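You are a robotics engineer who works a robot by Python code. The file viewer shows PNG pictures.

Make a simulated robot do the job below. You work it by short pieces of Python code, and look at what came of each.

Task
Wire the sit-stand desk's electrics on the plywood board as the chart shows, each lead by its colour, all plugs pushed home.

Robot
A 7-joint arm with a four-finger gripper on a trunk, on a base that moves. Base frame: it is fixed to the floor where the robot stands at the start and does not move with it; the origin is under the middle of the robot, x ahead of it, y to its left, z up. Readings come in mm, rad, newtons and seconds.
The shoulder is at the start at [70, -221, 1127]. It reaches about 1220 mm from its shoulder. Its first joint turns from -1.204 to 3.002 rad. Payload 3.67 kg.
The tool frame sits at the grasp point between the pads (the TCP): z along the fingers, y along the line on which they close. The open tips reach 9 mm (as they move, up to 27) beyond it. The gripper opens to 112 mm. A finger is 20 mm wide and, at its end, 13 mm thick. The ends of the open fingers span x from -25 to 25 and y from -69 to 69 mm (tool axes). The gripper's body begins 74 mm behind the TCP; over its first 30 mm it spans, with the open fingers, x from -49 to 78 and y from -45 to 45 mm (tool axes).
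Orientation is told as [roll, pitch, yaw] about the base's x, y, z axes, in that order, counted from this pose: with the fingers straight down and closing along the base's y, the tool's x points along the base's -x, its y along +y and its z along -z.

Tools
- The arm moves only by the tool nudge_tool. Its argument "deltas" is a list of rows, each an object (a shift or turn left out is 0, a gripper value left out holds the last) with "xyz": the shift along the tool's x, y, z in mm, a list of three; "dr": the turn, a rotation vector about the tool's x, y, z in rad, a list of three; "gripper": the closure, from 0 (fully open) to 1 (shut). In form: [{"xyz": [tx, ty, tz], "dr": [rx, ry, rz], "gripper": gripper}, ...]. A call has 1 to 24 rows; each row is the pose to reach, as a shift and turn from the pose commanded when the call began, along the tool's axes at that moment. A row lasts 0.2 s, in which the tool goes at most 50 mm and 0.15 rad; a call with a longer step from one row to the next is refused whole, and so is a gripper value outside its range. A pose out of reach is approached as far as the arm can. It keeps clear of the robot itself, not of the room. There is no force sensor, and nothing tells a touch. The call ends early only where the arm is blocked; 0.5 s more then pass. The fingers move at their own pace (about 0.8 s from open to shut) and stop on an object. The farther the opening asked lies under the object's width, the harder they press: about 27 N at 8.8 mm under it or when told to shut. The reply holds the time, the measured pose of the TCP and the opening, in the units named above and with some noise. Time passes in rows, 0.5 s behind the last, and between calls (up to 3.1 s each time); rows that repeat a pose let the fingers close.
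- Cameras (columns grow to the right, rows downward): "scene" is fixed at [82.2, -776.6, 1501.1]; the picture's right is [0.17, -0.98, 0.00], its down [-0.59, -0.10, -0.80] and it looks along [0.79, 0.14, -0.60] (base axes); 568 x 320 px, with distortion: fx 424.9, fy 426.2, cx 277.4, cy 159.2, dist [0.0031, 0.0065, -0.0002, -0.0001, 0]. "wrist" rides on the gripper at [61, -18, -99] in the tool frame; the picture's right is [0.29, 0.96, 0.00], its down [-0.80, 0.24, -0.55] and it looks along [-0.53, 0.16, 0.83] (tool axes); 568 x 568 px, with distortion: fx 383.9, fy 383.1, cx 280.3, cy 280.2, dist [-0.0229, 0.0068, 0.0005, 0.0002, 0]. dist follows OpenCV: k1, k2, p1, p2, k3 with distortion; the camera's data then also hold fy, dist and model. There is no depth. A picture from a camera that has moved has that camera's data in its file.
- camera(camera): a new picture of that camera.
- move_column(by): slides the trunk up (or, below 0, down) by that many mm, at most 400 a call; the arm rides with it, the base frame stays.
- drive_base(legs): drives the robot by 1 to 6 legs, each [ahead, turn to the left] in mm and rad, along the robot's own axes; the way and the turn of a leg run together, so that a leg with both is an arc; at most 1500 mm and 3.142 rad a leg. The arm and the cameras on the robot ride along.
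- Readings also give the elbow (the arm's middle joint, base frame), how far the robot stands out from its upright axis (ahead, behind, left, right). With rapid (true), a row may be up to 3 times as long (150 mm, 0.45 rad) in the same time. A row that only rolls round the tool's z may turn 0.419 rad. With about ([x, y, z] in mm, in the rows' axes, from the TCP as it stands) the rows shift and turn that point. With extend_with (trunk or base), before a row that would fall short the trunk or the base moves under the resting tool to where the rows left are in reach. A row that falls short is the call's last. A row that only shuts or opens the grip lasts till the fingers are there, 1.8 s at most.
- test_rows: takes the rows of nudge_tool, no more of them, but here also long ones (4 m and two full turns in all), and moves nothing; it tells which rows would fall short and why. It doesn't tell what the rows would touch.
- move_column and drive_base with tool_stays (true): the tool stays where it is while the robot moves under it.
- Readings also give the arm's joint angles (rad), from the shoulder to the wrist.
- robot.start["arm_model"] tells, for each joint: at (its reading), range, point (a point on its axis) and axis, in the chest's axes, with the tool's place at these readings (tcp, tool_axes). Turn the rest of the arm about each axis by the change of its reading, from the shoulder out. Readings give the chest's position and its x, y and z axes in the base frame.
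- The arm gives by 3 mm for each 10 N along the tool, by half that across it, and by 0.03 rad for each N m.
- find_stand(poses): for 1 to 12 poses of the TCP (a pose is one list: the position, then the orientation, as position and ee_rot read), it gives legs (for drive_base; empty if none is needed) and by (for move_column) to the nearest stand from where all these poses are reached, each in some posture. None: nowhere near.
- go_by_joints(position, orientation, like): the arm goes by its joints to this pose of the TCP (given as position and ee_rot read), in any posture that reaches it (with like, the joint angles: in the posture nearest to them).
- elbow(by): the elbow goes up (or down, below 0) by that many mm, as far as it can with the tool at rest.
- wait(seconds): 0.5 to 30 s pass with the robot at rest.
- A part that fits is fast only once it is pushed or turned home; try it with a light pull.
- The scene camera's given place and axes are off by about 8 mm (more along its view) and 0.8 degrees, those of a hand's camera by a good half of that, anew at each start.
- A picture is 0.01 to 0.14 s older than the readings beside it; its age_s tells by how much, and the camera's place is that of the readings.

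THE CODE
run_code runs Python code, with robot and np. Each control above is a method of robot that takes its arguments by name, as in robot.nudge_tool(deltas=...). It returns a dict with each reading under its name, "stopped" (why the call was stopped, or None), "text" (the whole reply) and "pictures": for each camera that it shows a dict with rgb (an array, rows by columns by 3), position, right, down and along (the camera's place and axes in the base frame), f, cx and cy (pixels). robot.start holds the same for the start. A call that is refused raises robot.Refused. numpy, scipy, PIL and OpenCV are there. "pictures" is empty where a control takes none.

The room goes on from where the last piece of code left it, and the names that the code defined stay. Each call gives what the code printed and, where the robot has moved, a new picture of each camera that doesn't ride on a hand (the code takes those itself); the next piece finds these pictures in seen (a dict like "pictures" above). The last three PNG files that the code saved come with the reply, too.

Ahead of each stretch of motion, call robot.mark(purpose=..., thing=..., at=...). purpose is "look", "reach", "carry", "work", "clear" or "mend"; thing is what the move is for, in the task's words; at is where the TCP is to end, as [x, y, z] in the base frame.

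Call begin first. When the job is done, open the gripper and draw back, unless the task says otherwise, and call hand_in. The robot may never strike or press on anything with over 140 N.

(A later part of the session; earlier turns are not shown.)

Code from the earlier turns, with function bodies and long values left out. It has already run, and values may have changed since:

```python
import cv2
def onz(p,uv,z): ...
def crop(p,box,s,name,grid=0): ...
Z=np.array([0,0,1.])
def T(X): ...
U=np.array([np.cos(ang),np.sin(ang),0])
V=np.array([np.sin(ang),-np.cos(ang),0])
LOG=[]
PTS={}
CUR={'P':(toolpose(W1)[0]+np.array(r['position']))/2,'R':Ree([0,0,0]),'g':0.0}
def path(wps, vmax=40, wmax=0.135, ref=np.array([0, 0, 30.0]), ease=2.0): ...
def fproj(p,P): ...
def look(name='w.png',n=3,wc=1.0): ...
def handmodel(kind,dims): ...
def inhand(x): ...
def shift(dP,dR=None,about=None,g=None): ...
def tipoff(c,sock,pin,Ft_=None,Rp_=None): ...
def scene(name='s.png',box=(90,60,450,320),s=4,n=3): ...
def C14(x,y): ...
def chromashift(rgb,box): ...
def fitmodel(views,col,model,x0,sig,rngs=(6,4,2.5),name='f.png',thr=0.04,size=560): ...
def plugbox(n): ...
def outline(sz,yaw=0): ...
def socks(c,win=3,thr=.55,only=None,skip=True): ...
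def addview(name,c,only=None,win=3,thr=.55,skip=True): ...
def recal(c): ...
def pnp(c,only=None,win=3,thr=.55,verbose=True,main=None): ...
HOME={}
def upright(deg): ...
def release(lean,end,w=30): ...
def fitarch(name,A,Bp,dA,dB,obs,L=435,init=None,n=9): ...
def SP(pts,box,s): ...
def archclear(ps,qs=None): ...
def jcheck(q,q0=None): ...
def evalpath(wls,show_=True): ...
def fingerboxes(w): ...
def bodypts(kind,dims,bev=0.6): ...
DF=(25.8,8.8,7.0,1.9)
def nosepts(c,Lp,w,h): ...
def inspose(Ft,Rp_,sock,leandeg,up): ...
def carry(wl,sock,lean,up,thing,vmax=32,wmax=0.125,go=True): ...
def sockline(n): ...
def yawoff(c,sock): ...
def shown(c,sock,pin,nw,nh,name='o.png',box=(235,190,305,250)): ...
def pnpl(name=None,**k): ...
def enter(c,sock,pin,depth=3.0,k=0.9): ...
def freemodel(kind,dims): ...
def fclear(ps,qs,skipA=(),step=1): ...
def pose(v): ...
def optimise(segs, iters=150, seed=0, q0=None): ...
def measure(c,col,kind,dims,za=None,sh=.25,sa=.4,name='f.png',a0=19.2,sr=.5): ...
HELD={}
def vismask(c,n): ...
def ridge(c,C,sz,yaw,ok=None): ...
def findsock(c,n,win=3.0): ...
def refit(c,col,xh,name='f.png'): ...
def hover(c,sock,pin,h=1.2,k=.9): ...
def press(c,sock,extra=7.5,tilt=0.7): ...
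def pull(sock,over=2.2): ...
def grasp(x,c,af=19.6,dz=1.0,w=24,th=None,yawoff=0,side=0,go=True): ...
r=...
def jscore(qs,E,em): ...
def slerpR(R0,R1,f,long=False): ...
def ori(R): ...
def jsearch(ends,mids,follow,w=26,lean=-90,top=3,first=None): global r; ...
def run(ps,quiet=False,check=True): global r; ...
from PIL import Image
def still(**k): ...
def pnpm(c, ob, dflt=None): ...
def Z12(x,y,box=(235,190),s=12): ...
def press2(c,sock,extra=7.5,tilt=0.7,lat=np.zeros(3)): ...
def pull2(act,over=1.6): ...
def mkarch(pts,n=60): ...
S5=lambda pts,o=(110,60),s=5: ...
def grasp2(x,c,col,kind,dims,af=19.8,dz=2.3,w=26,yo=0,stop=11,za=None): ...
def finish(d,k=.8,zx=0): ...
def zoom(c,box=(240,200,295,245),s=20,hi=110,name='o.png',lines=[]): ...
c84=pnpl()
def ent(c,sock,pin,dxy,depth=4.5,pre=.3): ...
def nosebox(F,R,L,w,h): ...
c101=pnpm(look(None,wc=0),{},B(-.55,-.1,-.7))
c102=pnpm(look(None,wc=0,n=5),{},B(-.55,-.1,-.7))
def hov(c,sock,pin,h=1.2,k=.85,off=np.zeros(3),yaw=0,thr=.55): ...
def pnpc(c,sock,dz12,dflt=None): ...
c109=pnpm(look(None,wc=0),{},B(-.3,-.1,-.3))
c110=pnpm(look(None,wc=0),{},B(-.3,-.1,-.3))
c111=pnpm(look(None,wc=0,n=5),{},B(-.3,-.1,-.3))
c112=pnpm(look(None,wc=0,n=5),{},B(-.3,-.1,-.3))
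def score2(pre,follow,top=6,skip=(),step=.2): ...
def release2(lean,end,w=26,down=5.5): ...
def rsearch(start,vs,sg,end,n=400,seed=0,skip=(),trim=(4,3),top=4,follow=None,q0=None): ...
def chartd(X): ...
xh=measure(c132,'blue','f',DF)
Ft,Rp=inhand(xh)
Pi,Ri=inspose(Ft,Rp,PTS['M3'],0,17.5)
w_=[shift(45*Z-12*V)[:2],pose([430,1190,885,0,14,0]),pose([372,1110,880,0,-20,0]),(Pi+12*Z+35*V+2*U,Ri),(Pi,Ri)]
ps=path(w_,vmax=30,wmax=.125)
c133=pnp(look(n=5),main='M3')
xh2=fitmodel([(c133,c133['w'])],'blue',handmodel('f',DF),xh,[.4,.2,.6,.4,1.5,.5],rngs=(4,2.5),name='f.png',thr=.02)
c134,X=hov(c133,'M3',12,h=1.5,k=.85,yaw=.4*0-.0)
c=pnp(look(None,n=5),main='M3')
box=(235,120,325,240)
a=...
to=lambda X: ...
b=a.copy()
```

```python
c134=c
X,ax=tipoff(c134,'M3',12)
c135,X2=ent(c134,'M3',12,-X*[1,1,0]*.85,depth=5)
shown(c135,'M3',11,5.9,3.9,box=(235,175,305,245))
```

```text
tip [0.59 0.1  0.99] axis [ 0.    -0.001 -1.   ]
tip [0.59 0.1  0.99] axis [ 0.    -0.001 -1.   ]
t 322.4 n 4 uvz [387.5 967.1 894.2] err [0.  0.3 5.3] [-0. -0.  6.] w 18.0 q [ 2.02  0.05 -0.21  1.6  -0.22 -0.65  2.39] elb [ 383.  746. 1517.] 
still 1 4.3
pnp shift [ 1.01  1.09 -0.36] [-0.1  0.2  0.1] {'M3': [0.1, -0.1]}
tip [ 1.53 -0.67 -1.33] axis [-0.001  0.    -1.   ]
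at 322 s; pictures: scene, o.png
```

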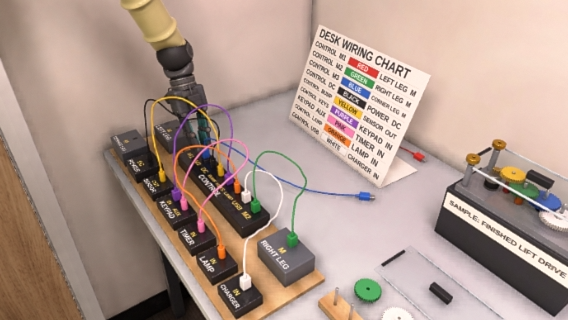

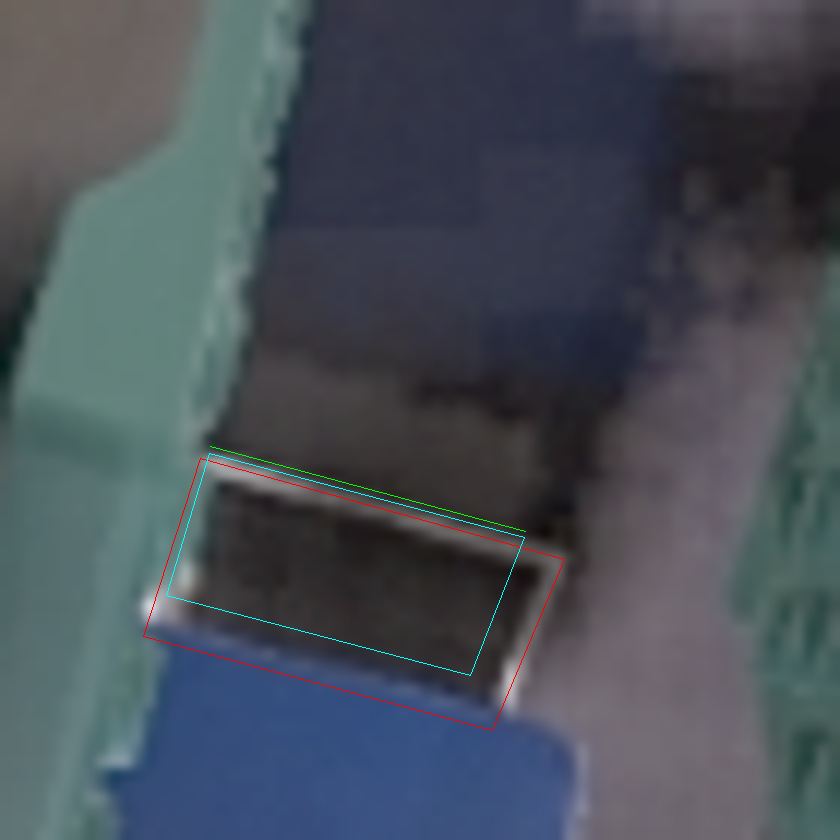

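```python
def both(c,box=(235,120,325,240),s=9,names=('M1','M3'),g=.7):
    a=np.array(Image.fromarray((255*(c['rgb']/255.)**g).astype('uint8')).crop(box).resize(((box[2]-box[0])*s,(box[3]-box[1])*s),Image.BICUBIC));to=lambda X:((fproj(c,np.array(X))-np.array(box[:2])+.5)*s-.5).round().astype(np.int32)
    b=a.copy()
    for n in names:cv2.polylines(a,[to(sockline(n))],False,(255,0,0),1)
    Image.fromarray(np.hstack([a,b])).save('o.png')
c=pnp(look('w.png',n=5,wc=0),main='M3',thr=.35);both(c);tipoff(c,'M3',12)
print(len(LOG));print(LOG[-12:])
```

```text
1.0]]", 'time_s': 308.0, 'position': [905.0, -262.3, 1026.5], 'ee_rot': [0.269, 0.115, -1.16], 'gripper_width': 26.1, 'joint angles': [2.073, 0.998, 0.761, 2.103, 1.553, 0.829, -0.948], 'elbow': [589.1, -645.1, 1450.7], "joints allow a turn about the tool's z of": [3.84, -1.92], 'trunk travel left (down, up)': [-774.0, 66.0], 'robot x, y, heading': [247.9, 4.8, -0.002], 'stands out': [700.0, 280.0, 300.0, 743.0], 'chest position': [244.5, -1.1, 1325.3], 'chest axes': [[1.0, -0.0023, -0.0003], [0.0023, 1.0, 0.0006], [0.0003, -0.0006, 1.0]]}), (array([1210.518, -576.75 ,  890.315]), array([[ 0.254,  0.706,  0.661],
       [ 0.253, -0.708,  0.659],
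       [ 0.934, -0.   , -0.358]]), 0.7678571428571428, {'stopped': None, 'text': "time_s: 313.2\nposition: [1213.4, -576.5, 891.6]\nee_rot: [-0.011, 1.202, -2.364]\ngripper_width: 26.1\njoint angles: [1.319, 0.812, 1.018, 0.642, 0.452, -0.96, 1.133]\nelbow: [679.1, -577.7, 1214.1]\njoints allow a turn about the tool's z of: [1.92, -4.363]\ntrunk travel left (down, up): [-774.0, 66.0]\nrobot x, y, heading: [247.9, 4.8, -0.002]\nstands out: [1014.0, 280.0, 300.0, 779.0]\nchest position: [244.6, -1.3, 1325.3]\nchest axes: [[1.0, -0.0024, -0.0004], [0.0024, 1.0, 0.0008], [0.0004, -0.0008, 1.0]]", 'time_s': 313.2, 'position': [1213.4, -576.5, 891.6], 'ee_rot': [-0.011, 1.202, -2.364], 'gripper_width': 26.1, 'joint angles': [1.319, 0.812, 1.018, 0.642, 0.452, -0.96, 1.133], 'elbow': [679.1, -577.7, 1214.1], "joints allow a turn about the tool's z of": [1.92, -4.363], 'trunk travel left (down, up)': [-774.0, 66.0], 'robot x, y, heading': [247.9, 4.8, -0.002], 'stands out': [1014.0, 280.0, 300.0, 779.0], 'chest position': [244.6, -1.3, 1325.3], 'chest axes': [[1.0, -0.0024, -0.0004], [0.0024, 1.0, 0.0008], [0.0004, -0.0008, 1.0]]}), (array([1210.019, -576.772,  846.315]), array([[ 0.253,  0.709,  0.658],
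       [ 0.254, -0.705,  0.662],
       [ 0.934,  0.   , -0.358]]), 0.7678571428571428, {'stopped': None, 'text': "time_s: 314.6\nposition: [1212.9, -577.4, 849.9]\nee_rot: [-0.012, 1.205, -2.359]\ngripper_width: 26.1\njoint angles: [1.223, 0.731, 1.035, 0.475, 0.489, -1.042, 1.121]\nelbow: [691.1, -548.5, 1169.7]\njoints allow a turn about the tool's z of: [1.92, -4.189]\ntrunk travel left (down, up): [-774.0, 66.0]\nrobot x, y, heading: [247.9, 4.8, -0.002]\nstands out: [1012.0, 280.0, 300.0, 781.0]\nchest position: [244.4, -1.4, 1325.3]\nchest axes: [[1.0, -0.0023, -0.0002], [0.0023, 1.0, 0.0009], [0.0002, -0.0009, 1.0]]", 'time_s': 314.6, 'position': [1212.9, -577.4, 849.9], 'ee_rot': [-0.012, 1.205, -2.359], 'gripper_width': 26.1, 'joint angles': [1.223, 0.731, 1.035, 0.475, 0.489, -1.042, 1.121], 'elbow': [691.1, -548.5, 1169.7], "joints allow a turn about the tool's z of": [1.92, -4.189], 'trunk travel left (down, up)': [-774.0, 66.0], 'robot x, y, heading': [247.9, 4.8, -0.002], 'stands out': [1012.0, 280.0, 300.0, 781.0], 'chest position': [244.4, -1.4, 1325.3], 'chest axes': [[1.0, -0.0023, -0.0002], [0.0023, 1.0, 0.0009], [0.0002, -0.0009, 1.0]]}), (array([1209.279, -577.364,  834.127]), array([[ 0.253,  0.709,  0.658],
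       [ 0.254, -0.705,  0.662],
       [ 0.934,  0.   , -0.358]]), 1.0, {'stopped': None, 'text': "time_s: 315.9\nposition: [1211.4, -576.2, 836.8]\nee_rot: [0.006, 1.198, -2.342]\ngripper_width: 18.0\njoint angles: [1.197, 0.71, 1.038, 0.431, 0.496, -1.058, 1.115]\nelbow: [693.6, -535.9, 1158.3]\njoints allow a turn about the tool's z of: [1.92, -4.189]\ntrunk travel left (down, up): [-774.0, 66.0]\nrobot x, y, heading: [247.9, 4.8, -0.002]\nstands out: [1008.0, 280.0, 300.0, 780.0]\nchest position: [244.6, -1.3, 1325.3]\nchest axes: [[1.0, -0.0023, -0.0004], [0.0023, 1.0, 0.0008], [0.0004, -0.0008, 1.0]]", 'time_s': 315.9, 'position': [1211.4, -576.2, 836.8], 'ee_rot': [0.006, 1.198, -2.342], 'gripper_width': 18.0, 'joint angles': [1.197, 0.71, 1.038, 0.431, 0.496, -1.058, 1.115], 'elbow': [693.6, -535.9, 1158.3], "joints allow a turn about the tool's z of": [1.92, -4.189], 'trunk travel left (down, up)': [-774.0, 66.0], 'robot x, y, heading': [247.9, 4.8, -0.002], 'stands out': [1008.0, 280.0, 300.0, 780.0], 'chest position': [244.6, -1.3, 1325.3], 'chest axes': [[1.0, -0.0023, -0.0004], [0.0023, 1.0, 0.0008], [0.0004, -0.0008, 1.0]]}), (array([ 957.619, -415.806,  901.026]), array([[ 0.662,  0.704, -0.257],
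       [ 0.657, -0.711, -0.253],
       [-0.361, -0.001, -0.933]]), 1.0, {'stopped': None, 'text': "time_s: 320.5\nposition: [959.9, -417.9, 904.2]\nee_rot: [-0.003, -0.369, -2.355]\ngripper_width: 18.0\njoint angles: [2.032, 0.052, -0.213, 1.606, -0.209, -0.663, 2.372]\nelbow: [795.0, -258.1, 1526.8]\njoints allow a turn about the tool's z of: [1.396, -5.934]\ntrunk travel left (down, up): [-774.0, 66.0]\nrobot x, y, heading: [247.9, 4.8, -0.002]\nstands out: [829.0, 280.0, 300.0, 453.0]\nchest position: [244.2, -1.7, 1326.7]\nchest axes: [[1.0, -0.0024, -0.0002], [0.0024, 1.0, 0.0003], [0.0002, -0.0003, 1.0]]", 'time_s': 320.5, 'position': [959.9, -417.9, 904.2], 'ee_rot': [-0.003, -0.369, -2.355], 'gripper_width': 18.0, 'joint angles': [2.032, 0.052, -0.213, 1.606, -0.209, -0.663, 2.372], 'elbow': [795.0, -258.1, 1526.8], "joints allow a turn about the tool's z of": [1.396, -5.934], 'trunk travel left (down, up)': [-774.0, 66.0], 'robot x, y, heading': [247.9, 4.8, -0.002], 'stands out': [829.0, 280.0, 300.0, 453.0], 'chest position': [244.2, -1.7, 1326.7], 'chest axes': [[1.0, -0.0024, -0.0002], [0.0024, 1.0, 0.0003], [0.0002, -0.0003, 1.0]]}), (array([ 955.903, -414.347,  894.93 ]), array([[ 0.662,  0.704, -0.257],
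       [ 0.657, -0.711, -0.253],
       [-0.361, -0.001, -0.933]]), 1.0, {'stopped': None, 'text': "time_s: 321.2\nposition: [957.9, -414.8, 897.1]\nee_rot: [-0.003, -0.369, -2.355]\ngripper_width: 18.0\njoint angles: [2.023, 0.049, -0.211, 1.606, -0.206, -0.656, 2.375]\nelbow: [795.0, -255.5, 1521.9]\njoints allow a turn about the tool's z of: [1.396, -5.934]\ntrunk travel left (down, up): [-774.0, 66.0]\nrobot x, y, heading: [247.9, 4.8, -0.002]\nstands out: [828.0, 280.0, 300.0, 451.0]\nchest position: [244.3, -1.8, 1326.7]\nchest axes: [[1.0, -0.0023, -0.0003], [0.0023, 1.0, 0.0004], [0.0003, -0.0004, 1.0]]", 'time_s': 321.2, 'position': [957.9, -414.8, 897.1], 'ee_rot': [-0.003, -0.369, -2.355], 'gripper_width': 18.0, 'joint angles': [2.023, 0.049, -0.211, 1.606, -0.206, -0.656, 2.375], 'elbow': [795.0, -255.5, 1521.9], "joints allow a turn about the tool's z of": [1.396, -5.934], 'trunk travel left (down, up)': [-774.0, 66.0], 'robot x, y, heading': [247.9, 4.8, -0.002], 'stands out': [828.0, 280.0, 300.0, 451.0], 'chest position': [244.3, -1.8, 1326.7], 'chest axes': [[1.0, -0.0023, -0.0003], [0.0023, 1.0, 0.0004], [0.0003, -0.0004, 1.0]]}), (array([ 955.486, -414.639,  888.945]), array([[ 0.662,  0.704, -0.257],
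       [ 0.657, -0.711, -0.253],
       [-0.361, -0.001, -0.933]]), 1.0, {'stopped': None, 'text': "time_s: 322.4\nposition: [955.7, -414.8, 894.2]\nee_rot: [-0.001, -0.369, -2.355]\ngripper_width: 18.0\njoint angles: [2.018, 0.054, -0.206, 1.604, -0.222, -0.653, 2.389]\nelbow: [796.9, -260.4, 1516.9]\njoints allow a turn about the tool's z of: [1.396, -5.934]\ntrunk travel left (down, up): [-774.0, 66.0]\nrobot x, y, heading: [247.9, 4.8, -0.002]\nstands out: [827.0, 280.0, 300.0, 451.0]\nchest position: [244.0, -1.5, 1326.7]\nchest axes: [[1.0, -0.0022, -0.0001], [0.0022, 1.0, 0.0002], [0.0001, -0.0002, 1.0]]", 'time_s': 322.4, 'position': [955.7, -414.8, 894.2], 'ee_rot': [-0.001, -0.369, -2.355], 'gripper_width': 18.0, 'joint angles': [2.018, 0.054, -0.206, 1.604, -0.222, -0.653, 2.389], 'elbow': [796.9, -260.4, 1516.9], "joints allow a turn about the tool's z of": [1.396, -5.934], 'trunk travel left (down, up)': [-774.0, 66.0], 'robot x, y, heading': [247.9, 4.8, -0.002], 'stands out': [827.0, 280.0, 300.0, 451.0], 'chest position': [244.0, -1.5, 1326.7], 'chest axes': [[1.0, -0.0022, -0.0001], [0.0022, 1.0, 0.0002], [0.0001, -0.0002, 1.0]]})]
at 322 s; pictures: w.png, o.png
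```

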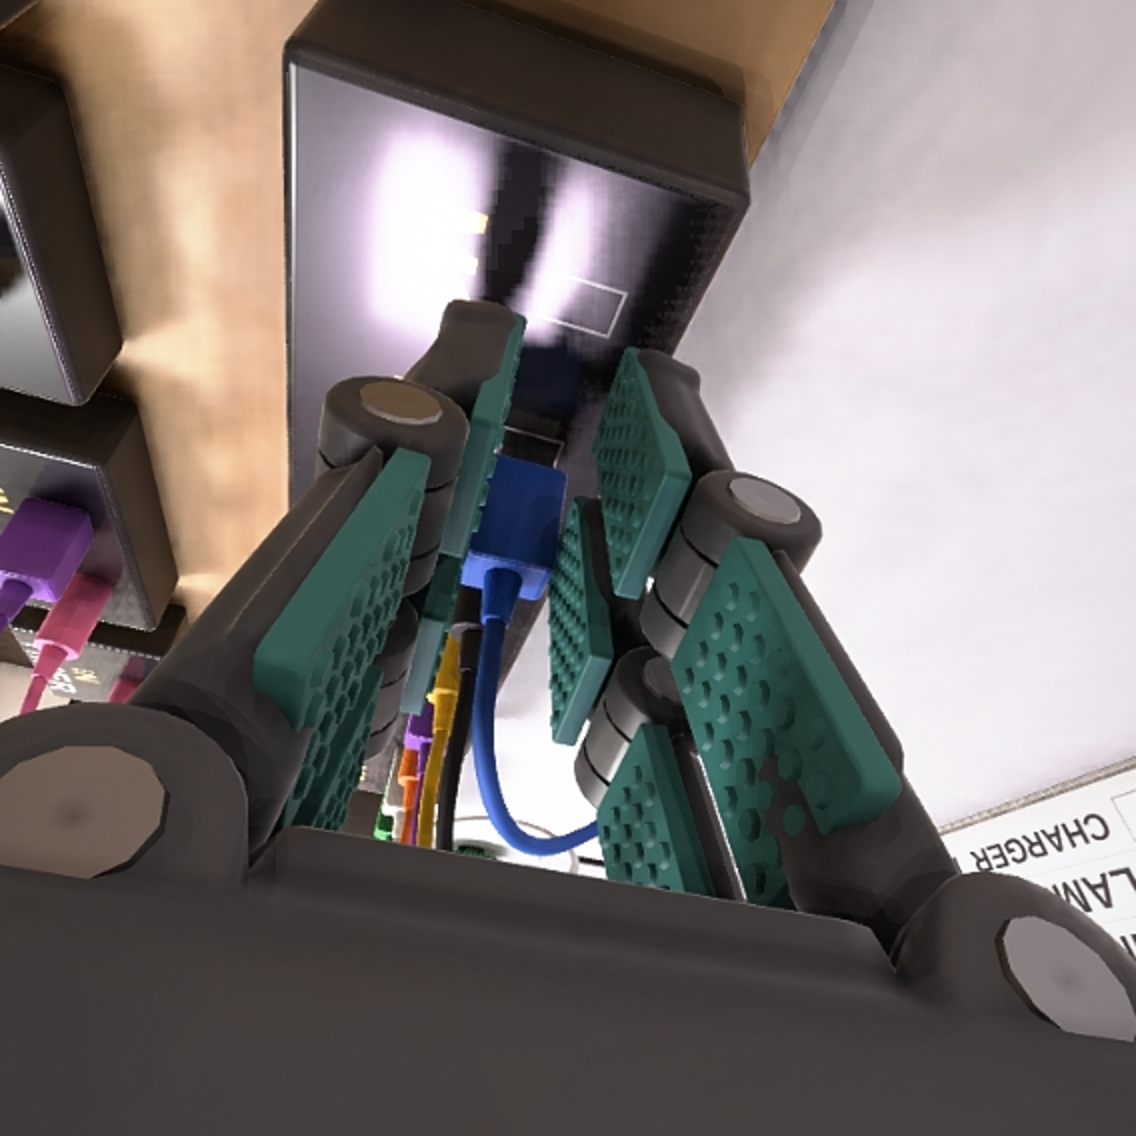

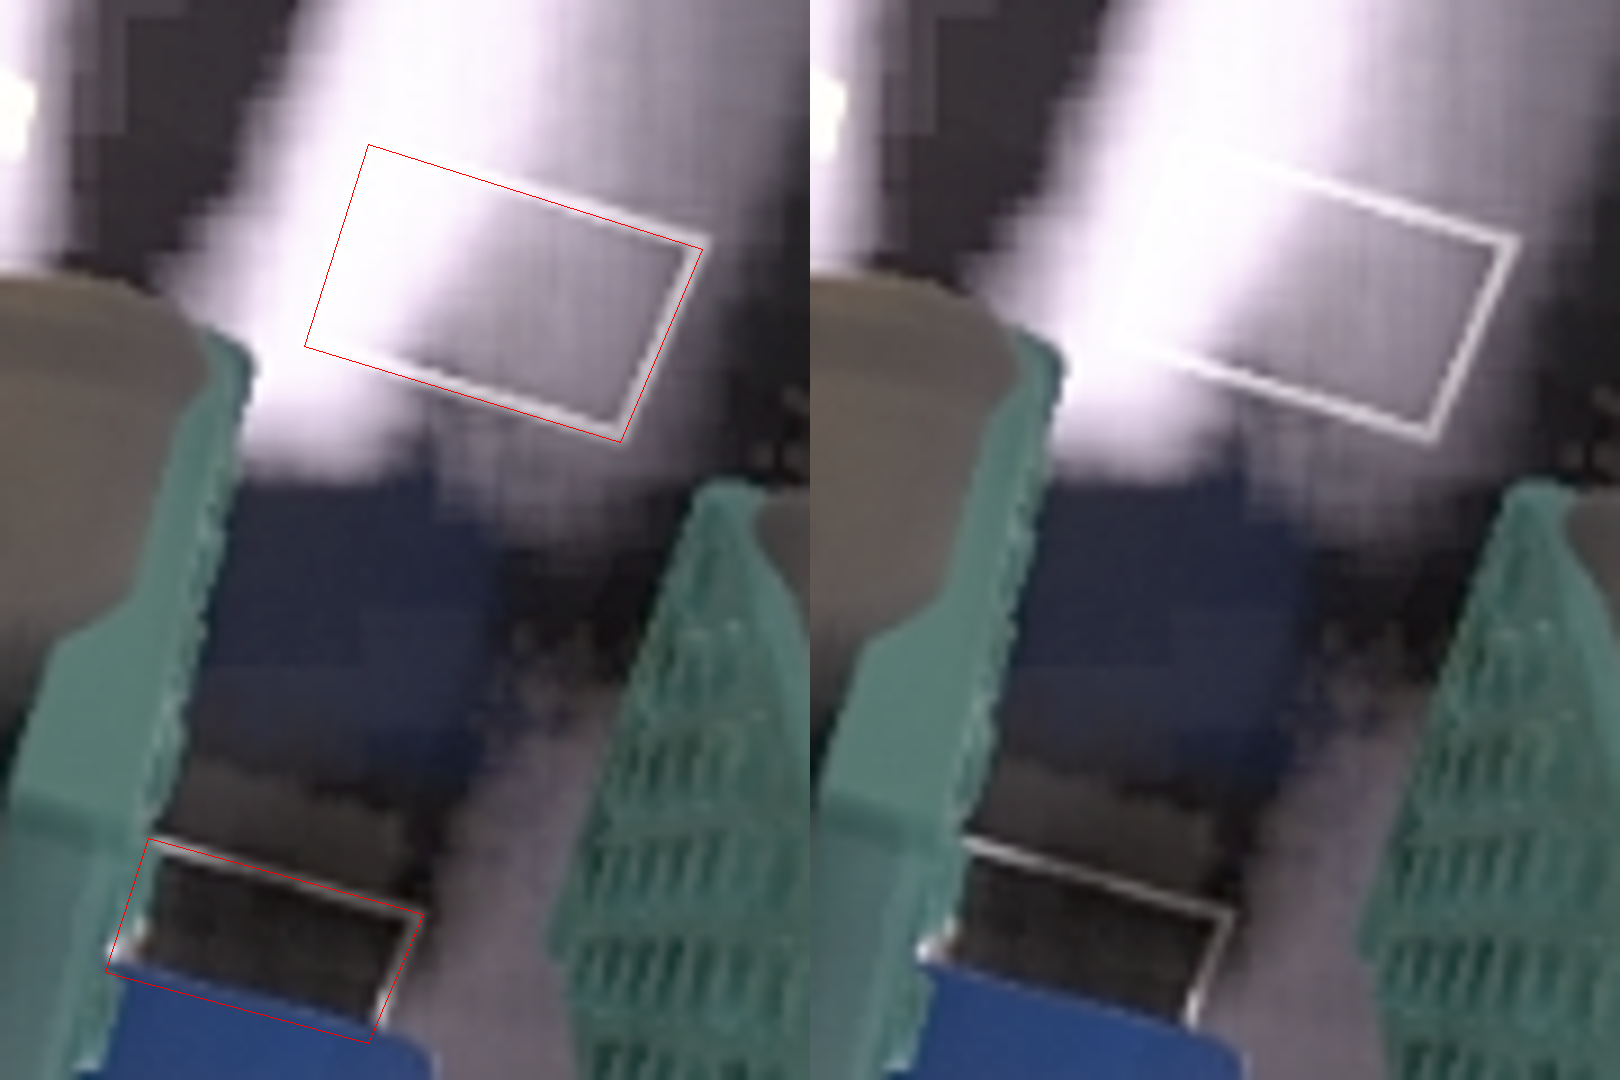

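```python
c135=pnpm(c,{'M3':fproj(c,PTS['M3'])+[0,.15],'M1':fproj(c,PTS['M1'])+[.3,-.7]});tipoff(c135,'M3',12)
press2(c135,'M3',extra=10.5,tilt=1.0)
still();c136=look('w.png',wc=0);tipoff(c136,'M3',0);print(HOME,r['position'])
both(c136)
```

```text
tip [ 0.47 -0.5  -2.3 ] axis [-0.     0.001 -1.   ]
tip [ 0.47 -0.51  9.7 ] axis [-0.     0.001 -1.   ]
t 323.8 n 5 uvz [388.1 967.8 884.2] err [ 1.2  1.  10.7] [ -3. -22.   8.] w 18.0 q [ 2.    0.05 -0.21  1.59 -0.22 -0.65  2.39] elb [ 387.  745. 1509.] 
still 5 23.8
tip [ 0.58 -1.52  1.17] axis [-0.004  0.004 -1.   ]
{'z': np.float64(883.5177683115776), 'tilt': 1.0, 'act': np.float64(883.5494015081212), 'lat': array([0., 0., 0.])} [956.6, -414.9, 884.2]
at 324 s; pictures: scene, w.png, o.png
```

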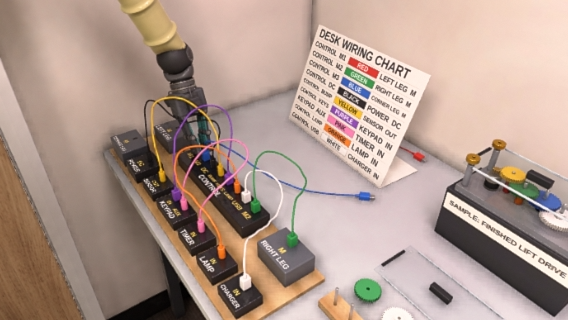

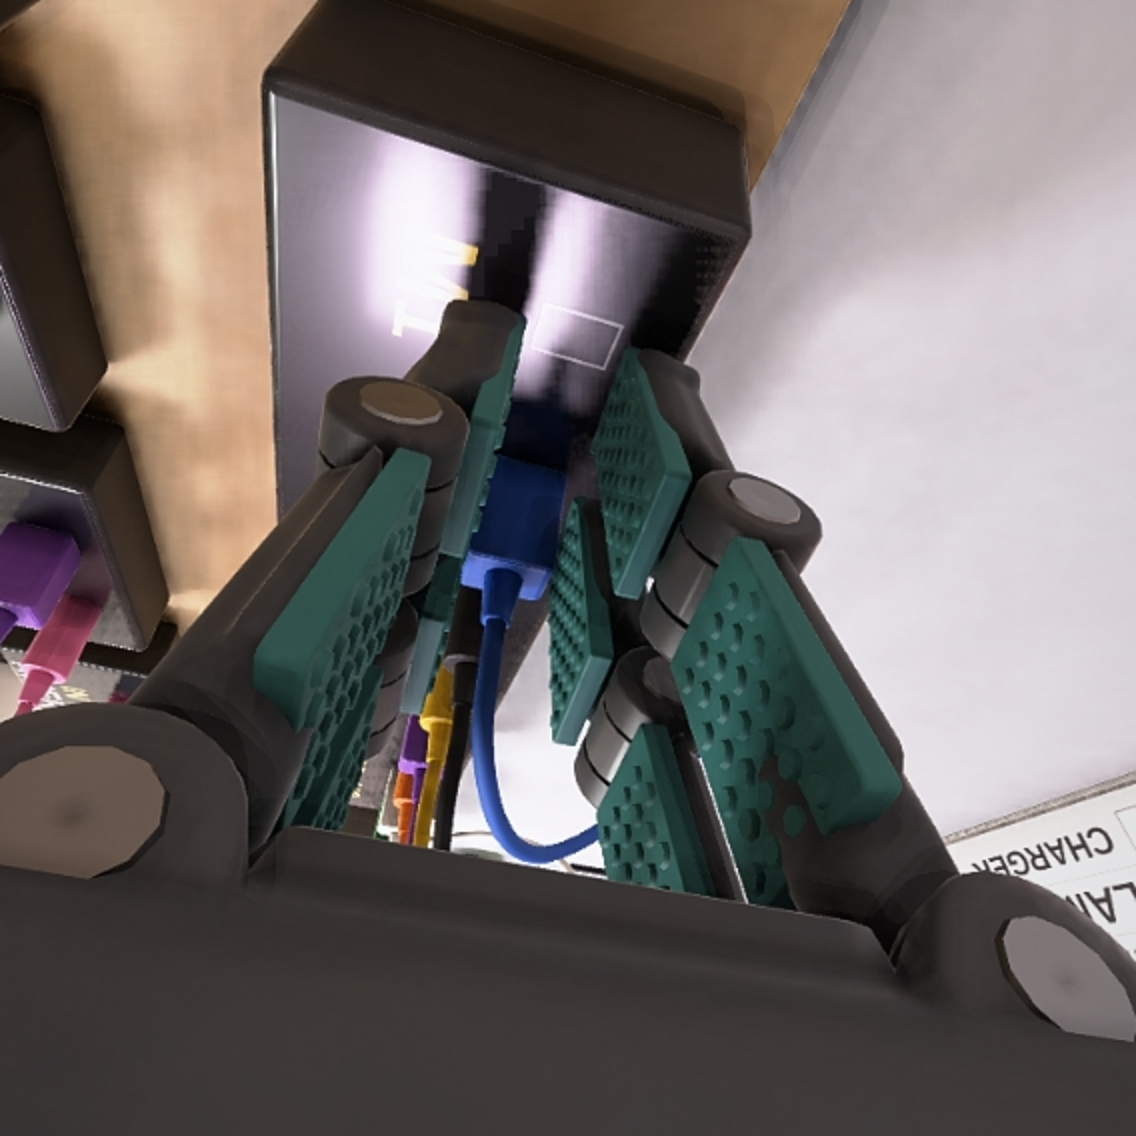

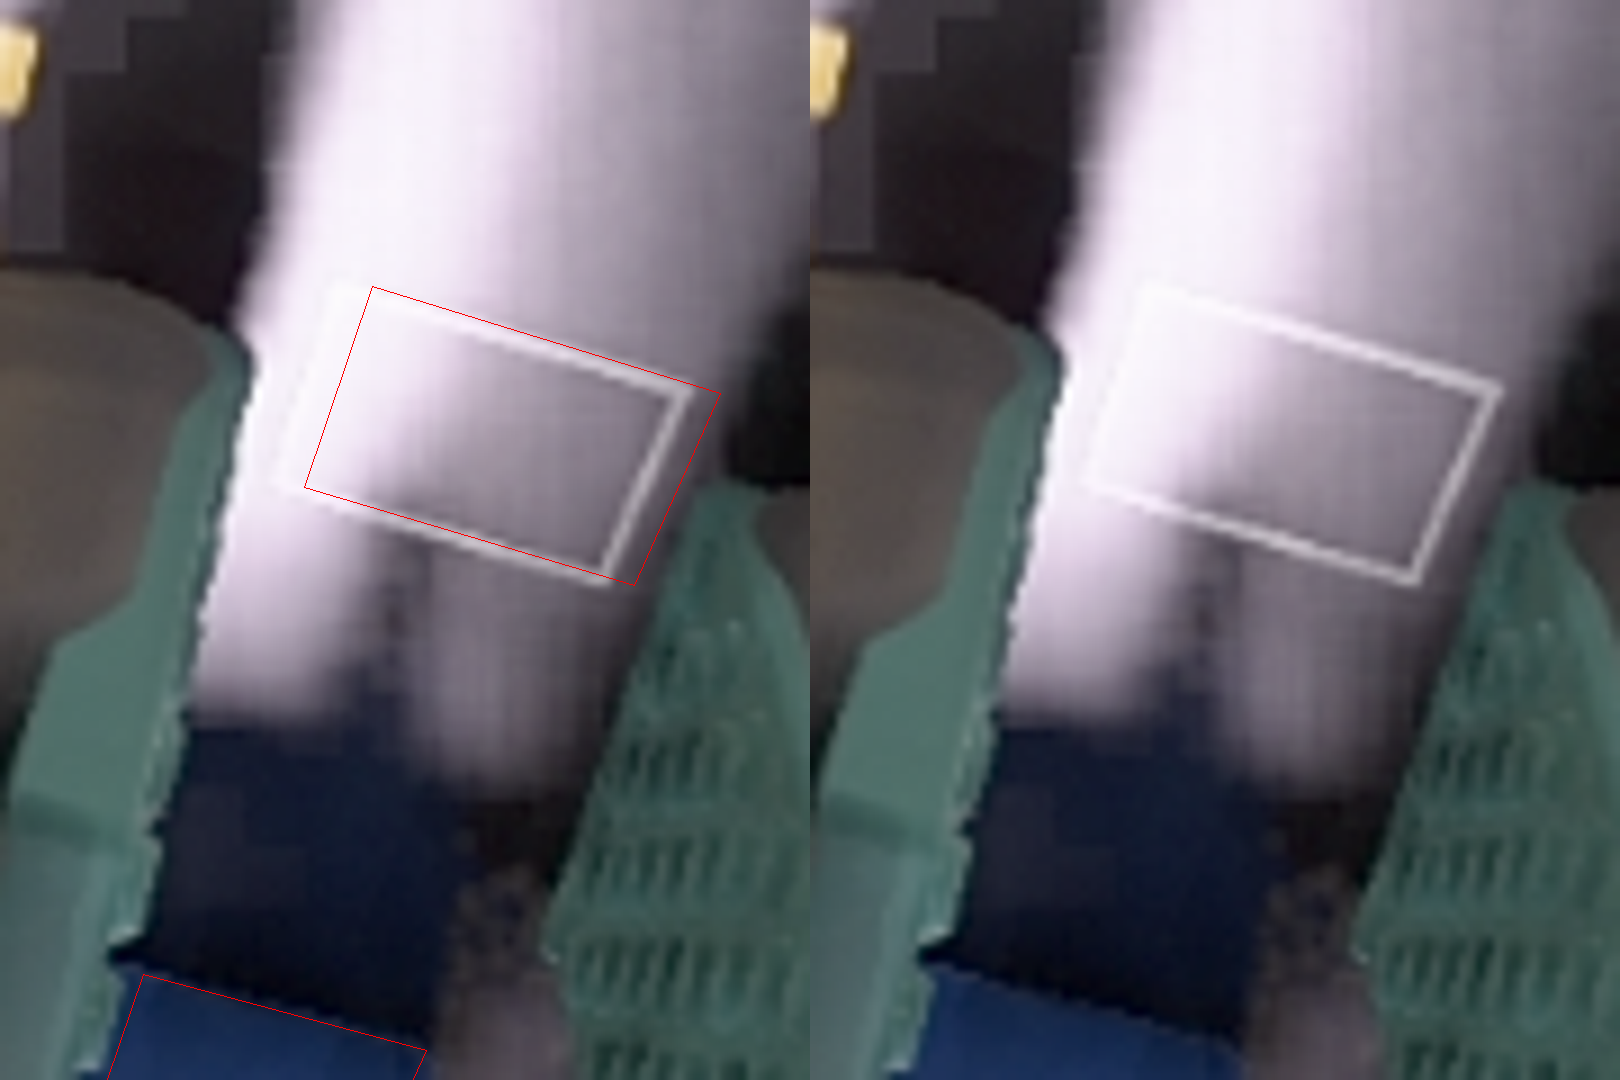

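```python
c=pnpm(c136,{'M1':fproj(c136,PTS['M1'])+[-3.1,-.1]});tipoff(c,'M3',0)
z0=r['position'][2]
pull2(z0,1.3)
still();c137=look('w.png',wc=0);tipoff(c137,'M3',0);print(z0,r['position'])
both(c137)
```

```text
tip [ 0.86 -0.51  1.1 ] axis [-0.004  0.004 -1.   ]
t 324.4 n 2 uvz [387.6 968.  884.7] err [ 0.1  1.2 -0.3] [-1. 10.  0.] w 18.0 q [ 2.01  0.05 -0.21  1.6  -0.21 -0.64  2.39] elb [ 385.  746. 1515.] 
still 5 16.3
tip [ 0.72 -2.02  0.61] axis [ 0.01   0.002 -1.   ]
884.2 [956.4, -415.4, 884.7]
at 324 s; pictures: scene, w.png, o.png
```

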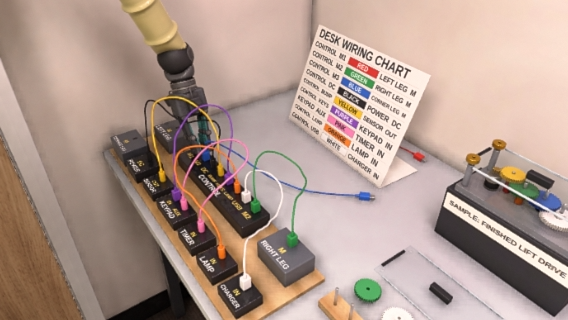

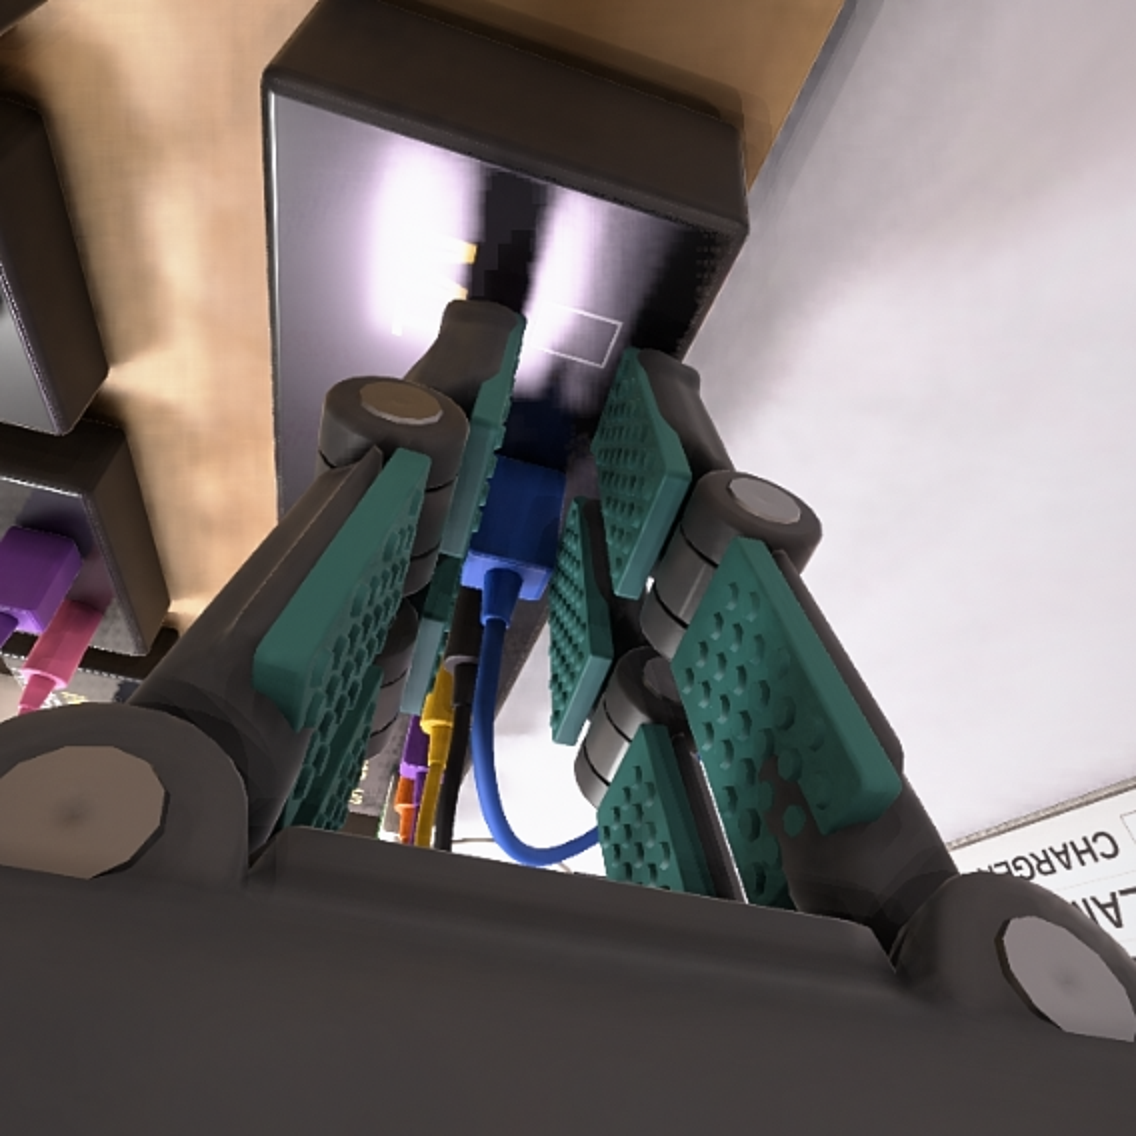

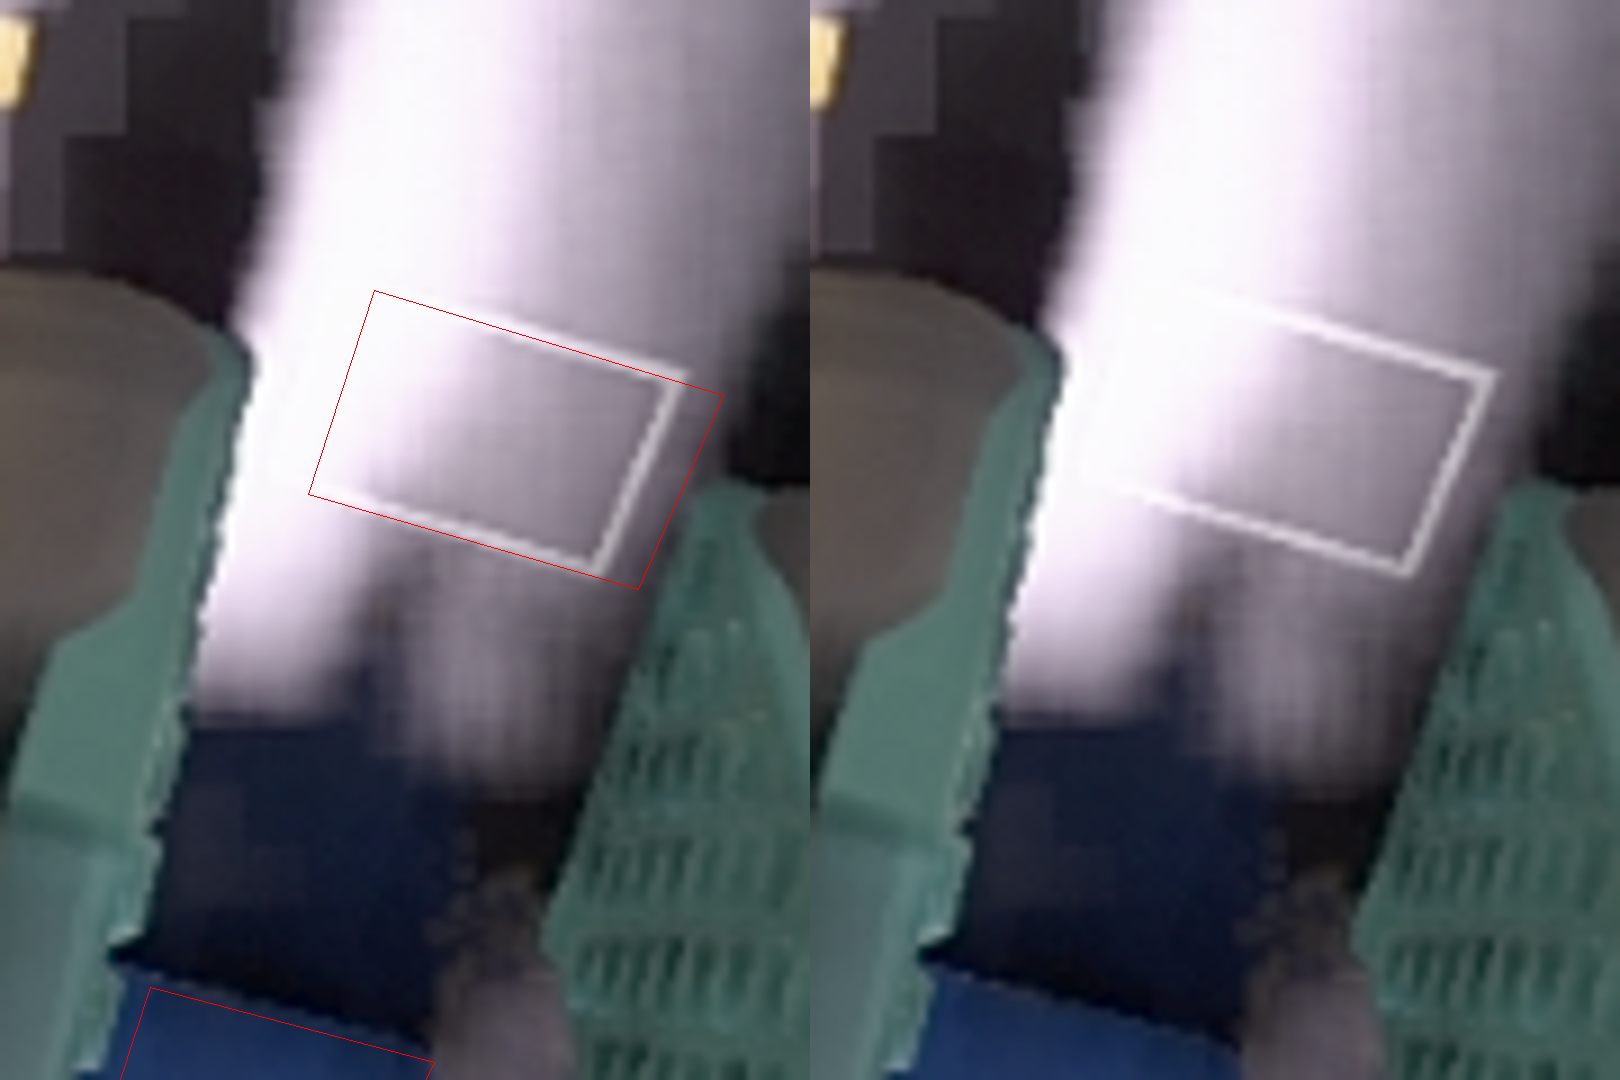

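```python
import re
names=sorted([k for k in globals() if re.fullmatch(r'c\d+[a-z]?',k) and isinstance(globals()[k],dict) and 'Pt' in globals()[k]],key=lambda k:int(re.sub(r'\D','',k)))
for k in names:
    cc=globals()[k];P=T(cc['Pt'])
    for s in ('M2','RLEG','M3','DC','POWER'):
        if s in PTS and np.linalg.norm(cc['Pt']-PTS[s])<60: print(k,s,P.round(1),'cmd',T(cc['cmd'][0]).round(1) if 'cmd' in cc else None,cc.get('w'))
```

```text
c77 M2 [128.2 971.3 897.3] cmd [129.2 967.7 897.5] 18.1
c78 M2 [129.  968.  893.2] cmd [130.1 964.9 893.1] 18.1
c79 M2 [129.  966.7 892.4] cmd [130.2 965.  887.4] 18.1
c80 M2 [129.2 968.  892.9] cmd [130.2 966.2 890.2] 18.1
c80b M2 [129.2 968.  892.9] cmd [130.2 966.2 890.2] 18.1
c81 M2 [128.4 968.9 892.5] cmd [129.1 966.5 888.2] 18.1
c82 M2 [128.5 968.3 892. ] cmd [128.7 965.5 888.7] 18.1
c83 M2 [128.7 967.4 890.3] cmd [128.5 964.9 886.2] 18.1
c84 M2 [128.9 967.3 883.9] cmd [129.1 965.1 875.7] 18.1
c85 M2 [129.5 967.3 883.7] cmd [128.5 964.9 884.8] 18.1
c99 M2 [ 88.7 968.4 895.2] cmd [ 90.1 964.3 895.9] 18.0
c100 M2 [ 89.1 967.6 892.2] cmd [ 90.1 964.  890.9] 18.0
c101 M2 [ 89.2 967.7 883.4] cmd [ 90.3 964.  875. ] 18.0
c102 M2 [ 89.2 968.2 883. ] cmd [ 90.1 964.  885.5] 18.0
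c107 RLEG [-46.8 966.3 906.7] cmd [-46.5 964.2 904.9] 17.9
c107m RLEG [-46.1 967.3 907.2] cmd [-46.5 964.2 904.9] 17.9
c108 RLEG [-45.9 967.3 903.4] cmd [-46.3 964.3 898.1] 17.9
c109 RLEG [-45.9 968.2 893.5] cmd [-45.7 964.3 883.4] 17.9
c110 RLEG [-44.5 967.4 894.8] cmd [-46.3 964.3 894.6] 17.9
c111 RLEG [-46.3 966.7 893.1] cmd [-45.9 964.3 881.2] 17.9
c112 RLEG [-46.2 967.9 894.2] cmd [-47.  964.3 894.5] 17.9
c116 M3 [348.5 971.9 898.2] cmd [346.5 968.9 897.6] 14.0
c116 DC [348.5 971.9 898.2] cmd [346.5 968.9 897.6] 14.0
c117 M3 [344.9 968.2 894.4] cmd [344.6 966.  893.3] 14.0
c117 DC [344.9 968.2 894.4] cmd [344.6 966.  893.3] 14.0
c118 M3 [346.4 968.5 890.7] cmd [345.5 966.3 886.6] 14.0
c118 DC [346.4 968.5 890.7] cmd [345.5 966.3 886.6] 14.0
c119 M3 [346.2 968.8 883.2] cmd [345.5 966.3 874.9] 14.0
c119 DC [346.2 968.8 883.2] cmd [345.5 966.3 874.9] 14.0
c120 M3 [346.5 968.5 882.9] cmd [345.2 966.3 872.7] 14.0
c120 DC [346.5 968.5 882.9] cmd [345.2 966.3 872.7] 14.0
c121 M3 [346.7 968.8 883.1] cmd [345.5 966.3 883.5] 14.0
c121 DC [346.7 968.8 883.1] cmd [345.5 966.3 883.5] 14.0
c125 POWER [432.3 824.1 899. ] cmd [432.8 823.3 897.2] 14.0
c126 POWER [432.2 822.5 889.3] cmd [432.8 822.9 885.2] 14.0
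c127 POWER [432.3 823.8 882.2] cmd [433.  823.2 873. ] 14.0
c128 POWER [432.4 823.9 882.4] cmd [432.8 822.9 882.7] 14.0
c134 M3 [388.8 969.1 896.5] cmd [388.  966.9 894.9] 18.0
c135 M3 [388.7 968.4 893.2] cmd [387.5 966.8 888.9] 18.0
c136 M3 [388.9 967.3 884.6] cmd [386.9 966.8 873.5] 18.0
c137 M3 [388.6 967.1 884.4] cmd [387.5 966.8 885. ] 18.0
at 324 s; pictures: none, as the robot has not moved
```

```python
def strip(cs,box=(238,210,298,250),s=9,g=.5,name='o.png',cols=3):
    ims=[np.array(Image.fromarray((255*(c['rgb']/255.)**g).astype('uint8')).crop(box).resize(((box[2]-box[0])*s,(box[3]-box[1])*s),Image.BICUBIC)) for c in cs]
    while len(ims)%cols: ims.append(ims[0]*0)
    Image.fromarray(np.vstack([np.hstack(ims[i:i+cols]) for i in range(0,len(ims),cols)])).save(name)
strip([c101,c102,c109,c110,c111,c112,c136,c137,c84],box=(238,205,298,255))
```

```text
at 324 s; pictures: o.png
```

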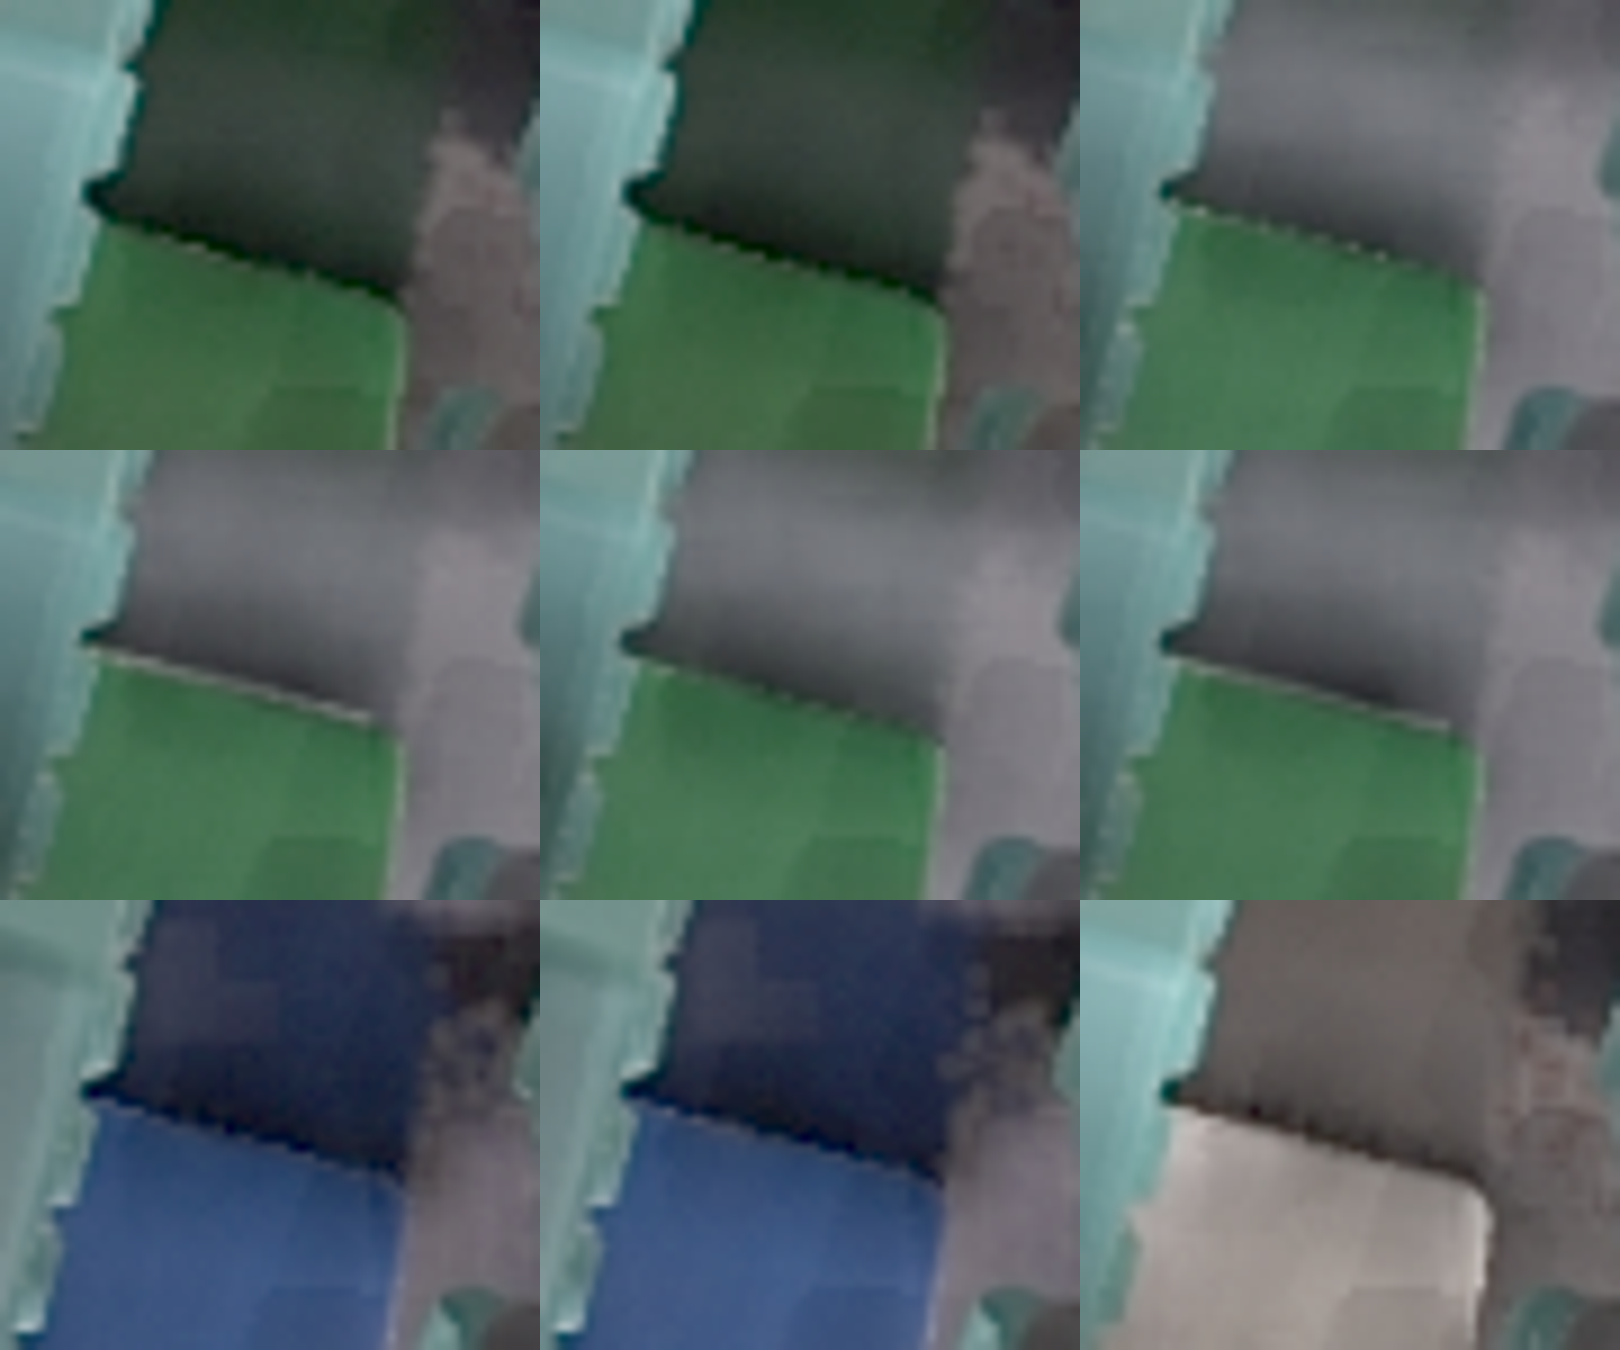

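```python
sc=scene('s.png',(330,175,400,220),16,6)
```

```text
at 324 s; pictures: s.png
```

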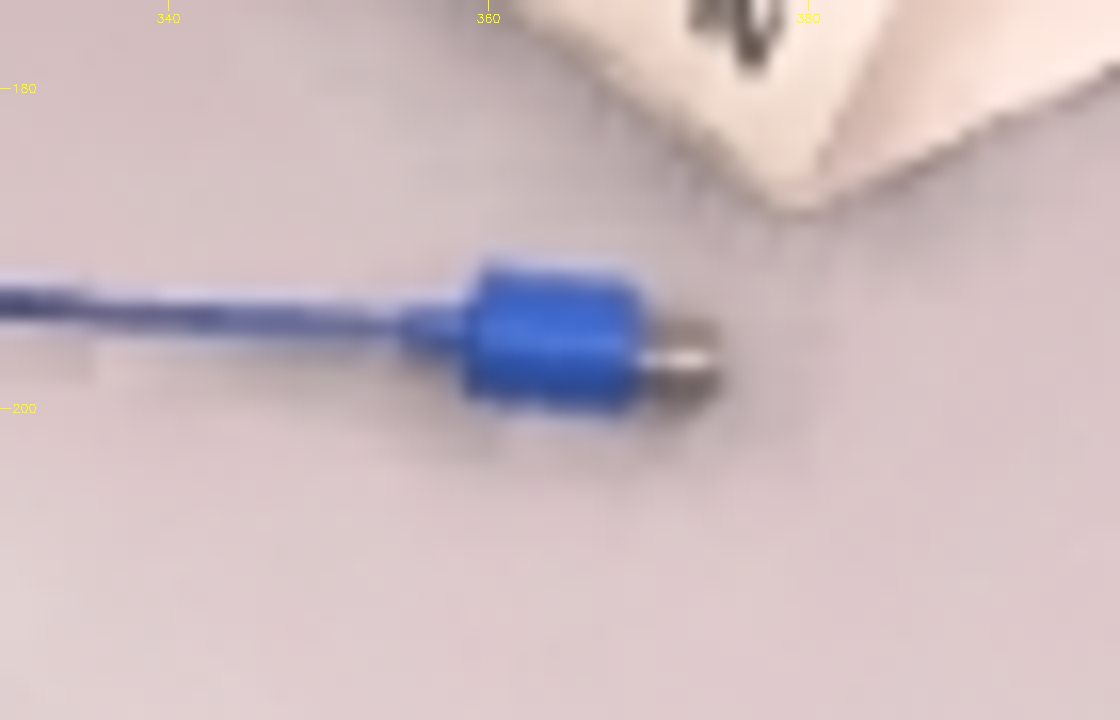

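```python
f_=T(onz(sc,(369.0,196.0),807));b_=T(onz(sc,(358.9,195.0),807));cb=T(onz(sc,(340,194.2),805));print(f_,b_,cb,np.degrees(np.arctan2(*(f_-b_)[1::-1])))
```

```text
[  35.603 1245.785  807.   ] [  52.848 1228.23   807.   ] [  84.022 1194.034  805.   ] 134.48933874807318
at 324 s; pictures: none, as the robot has not moved
```

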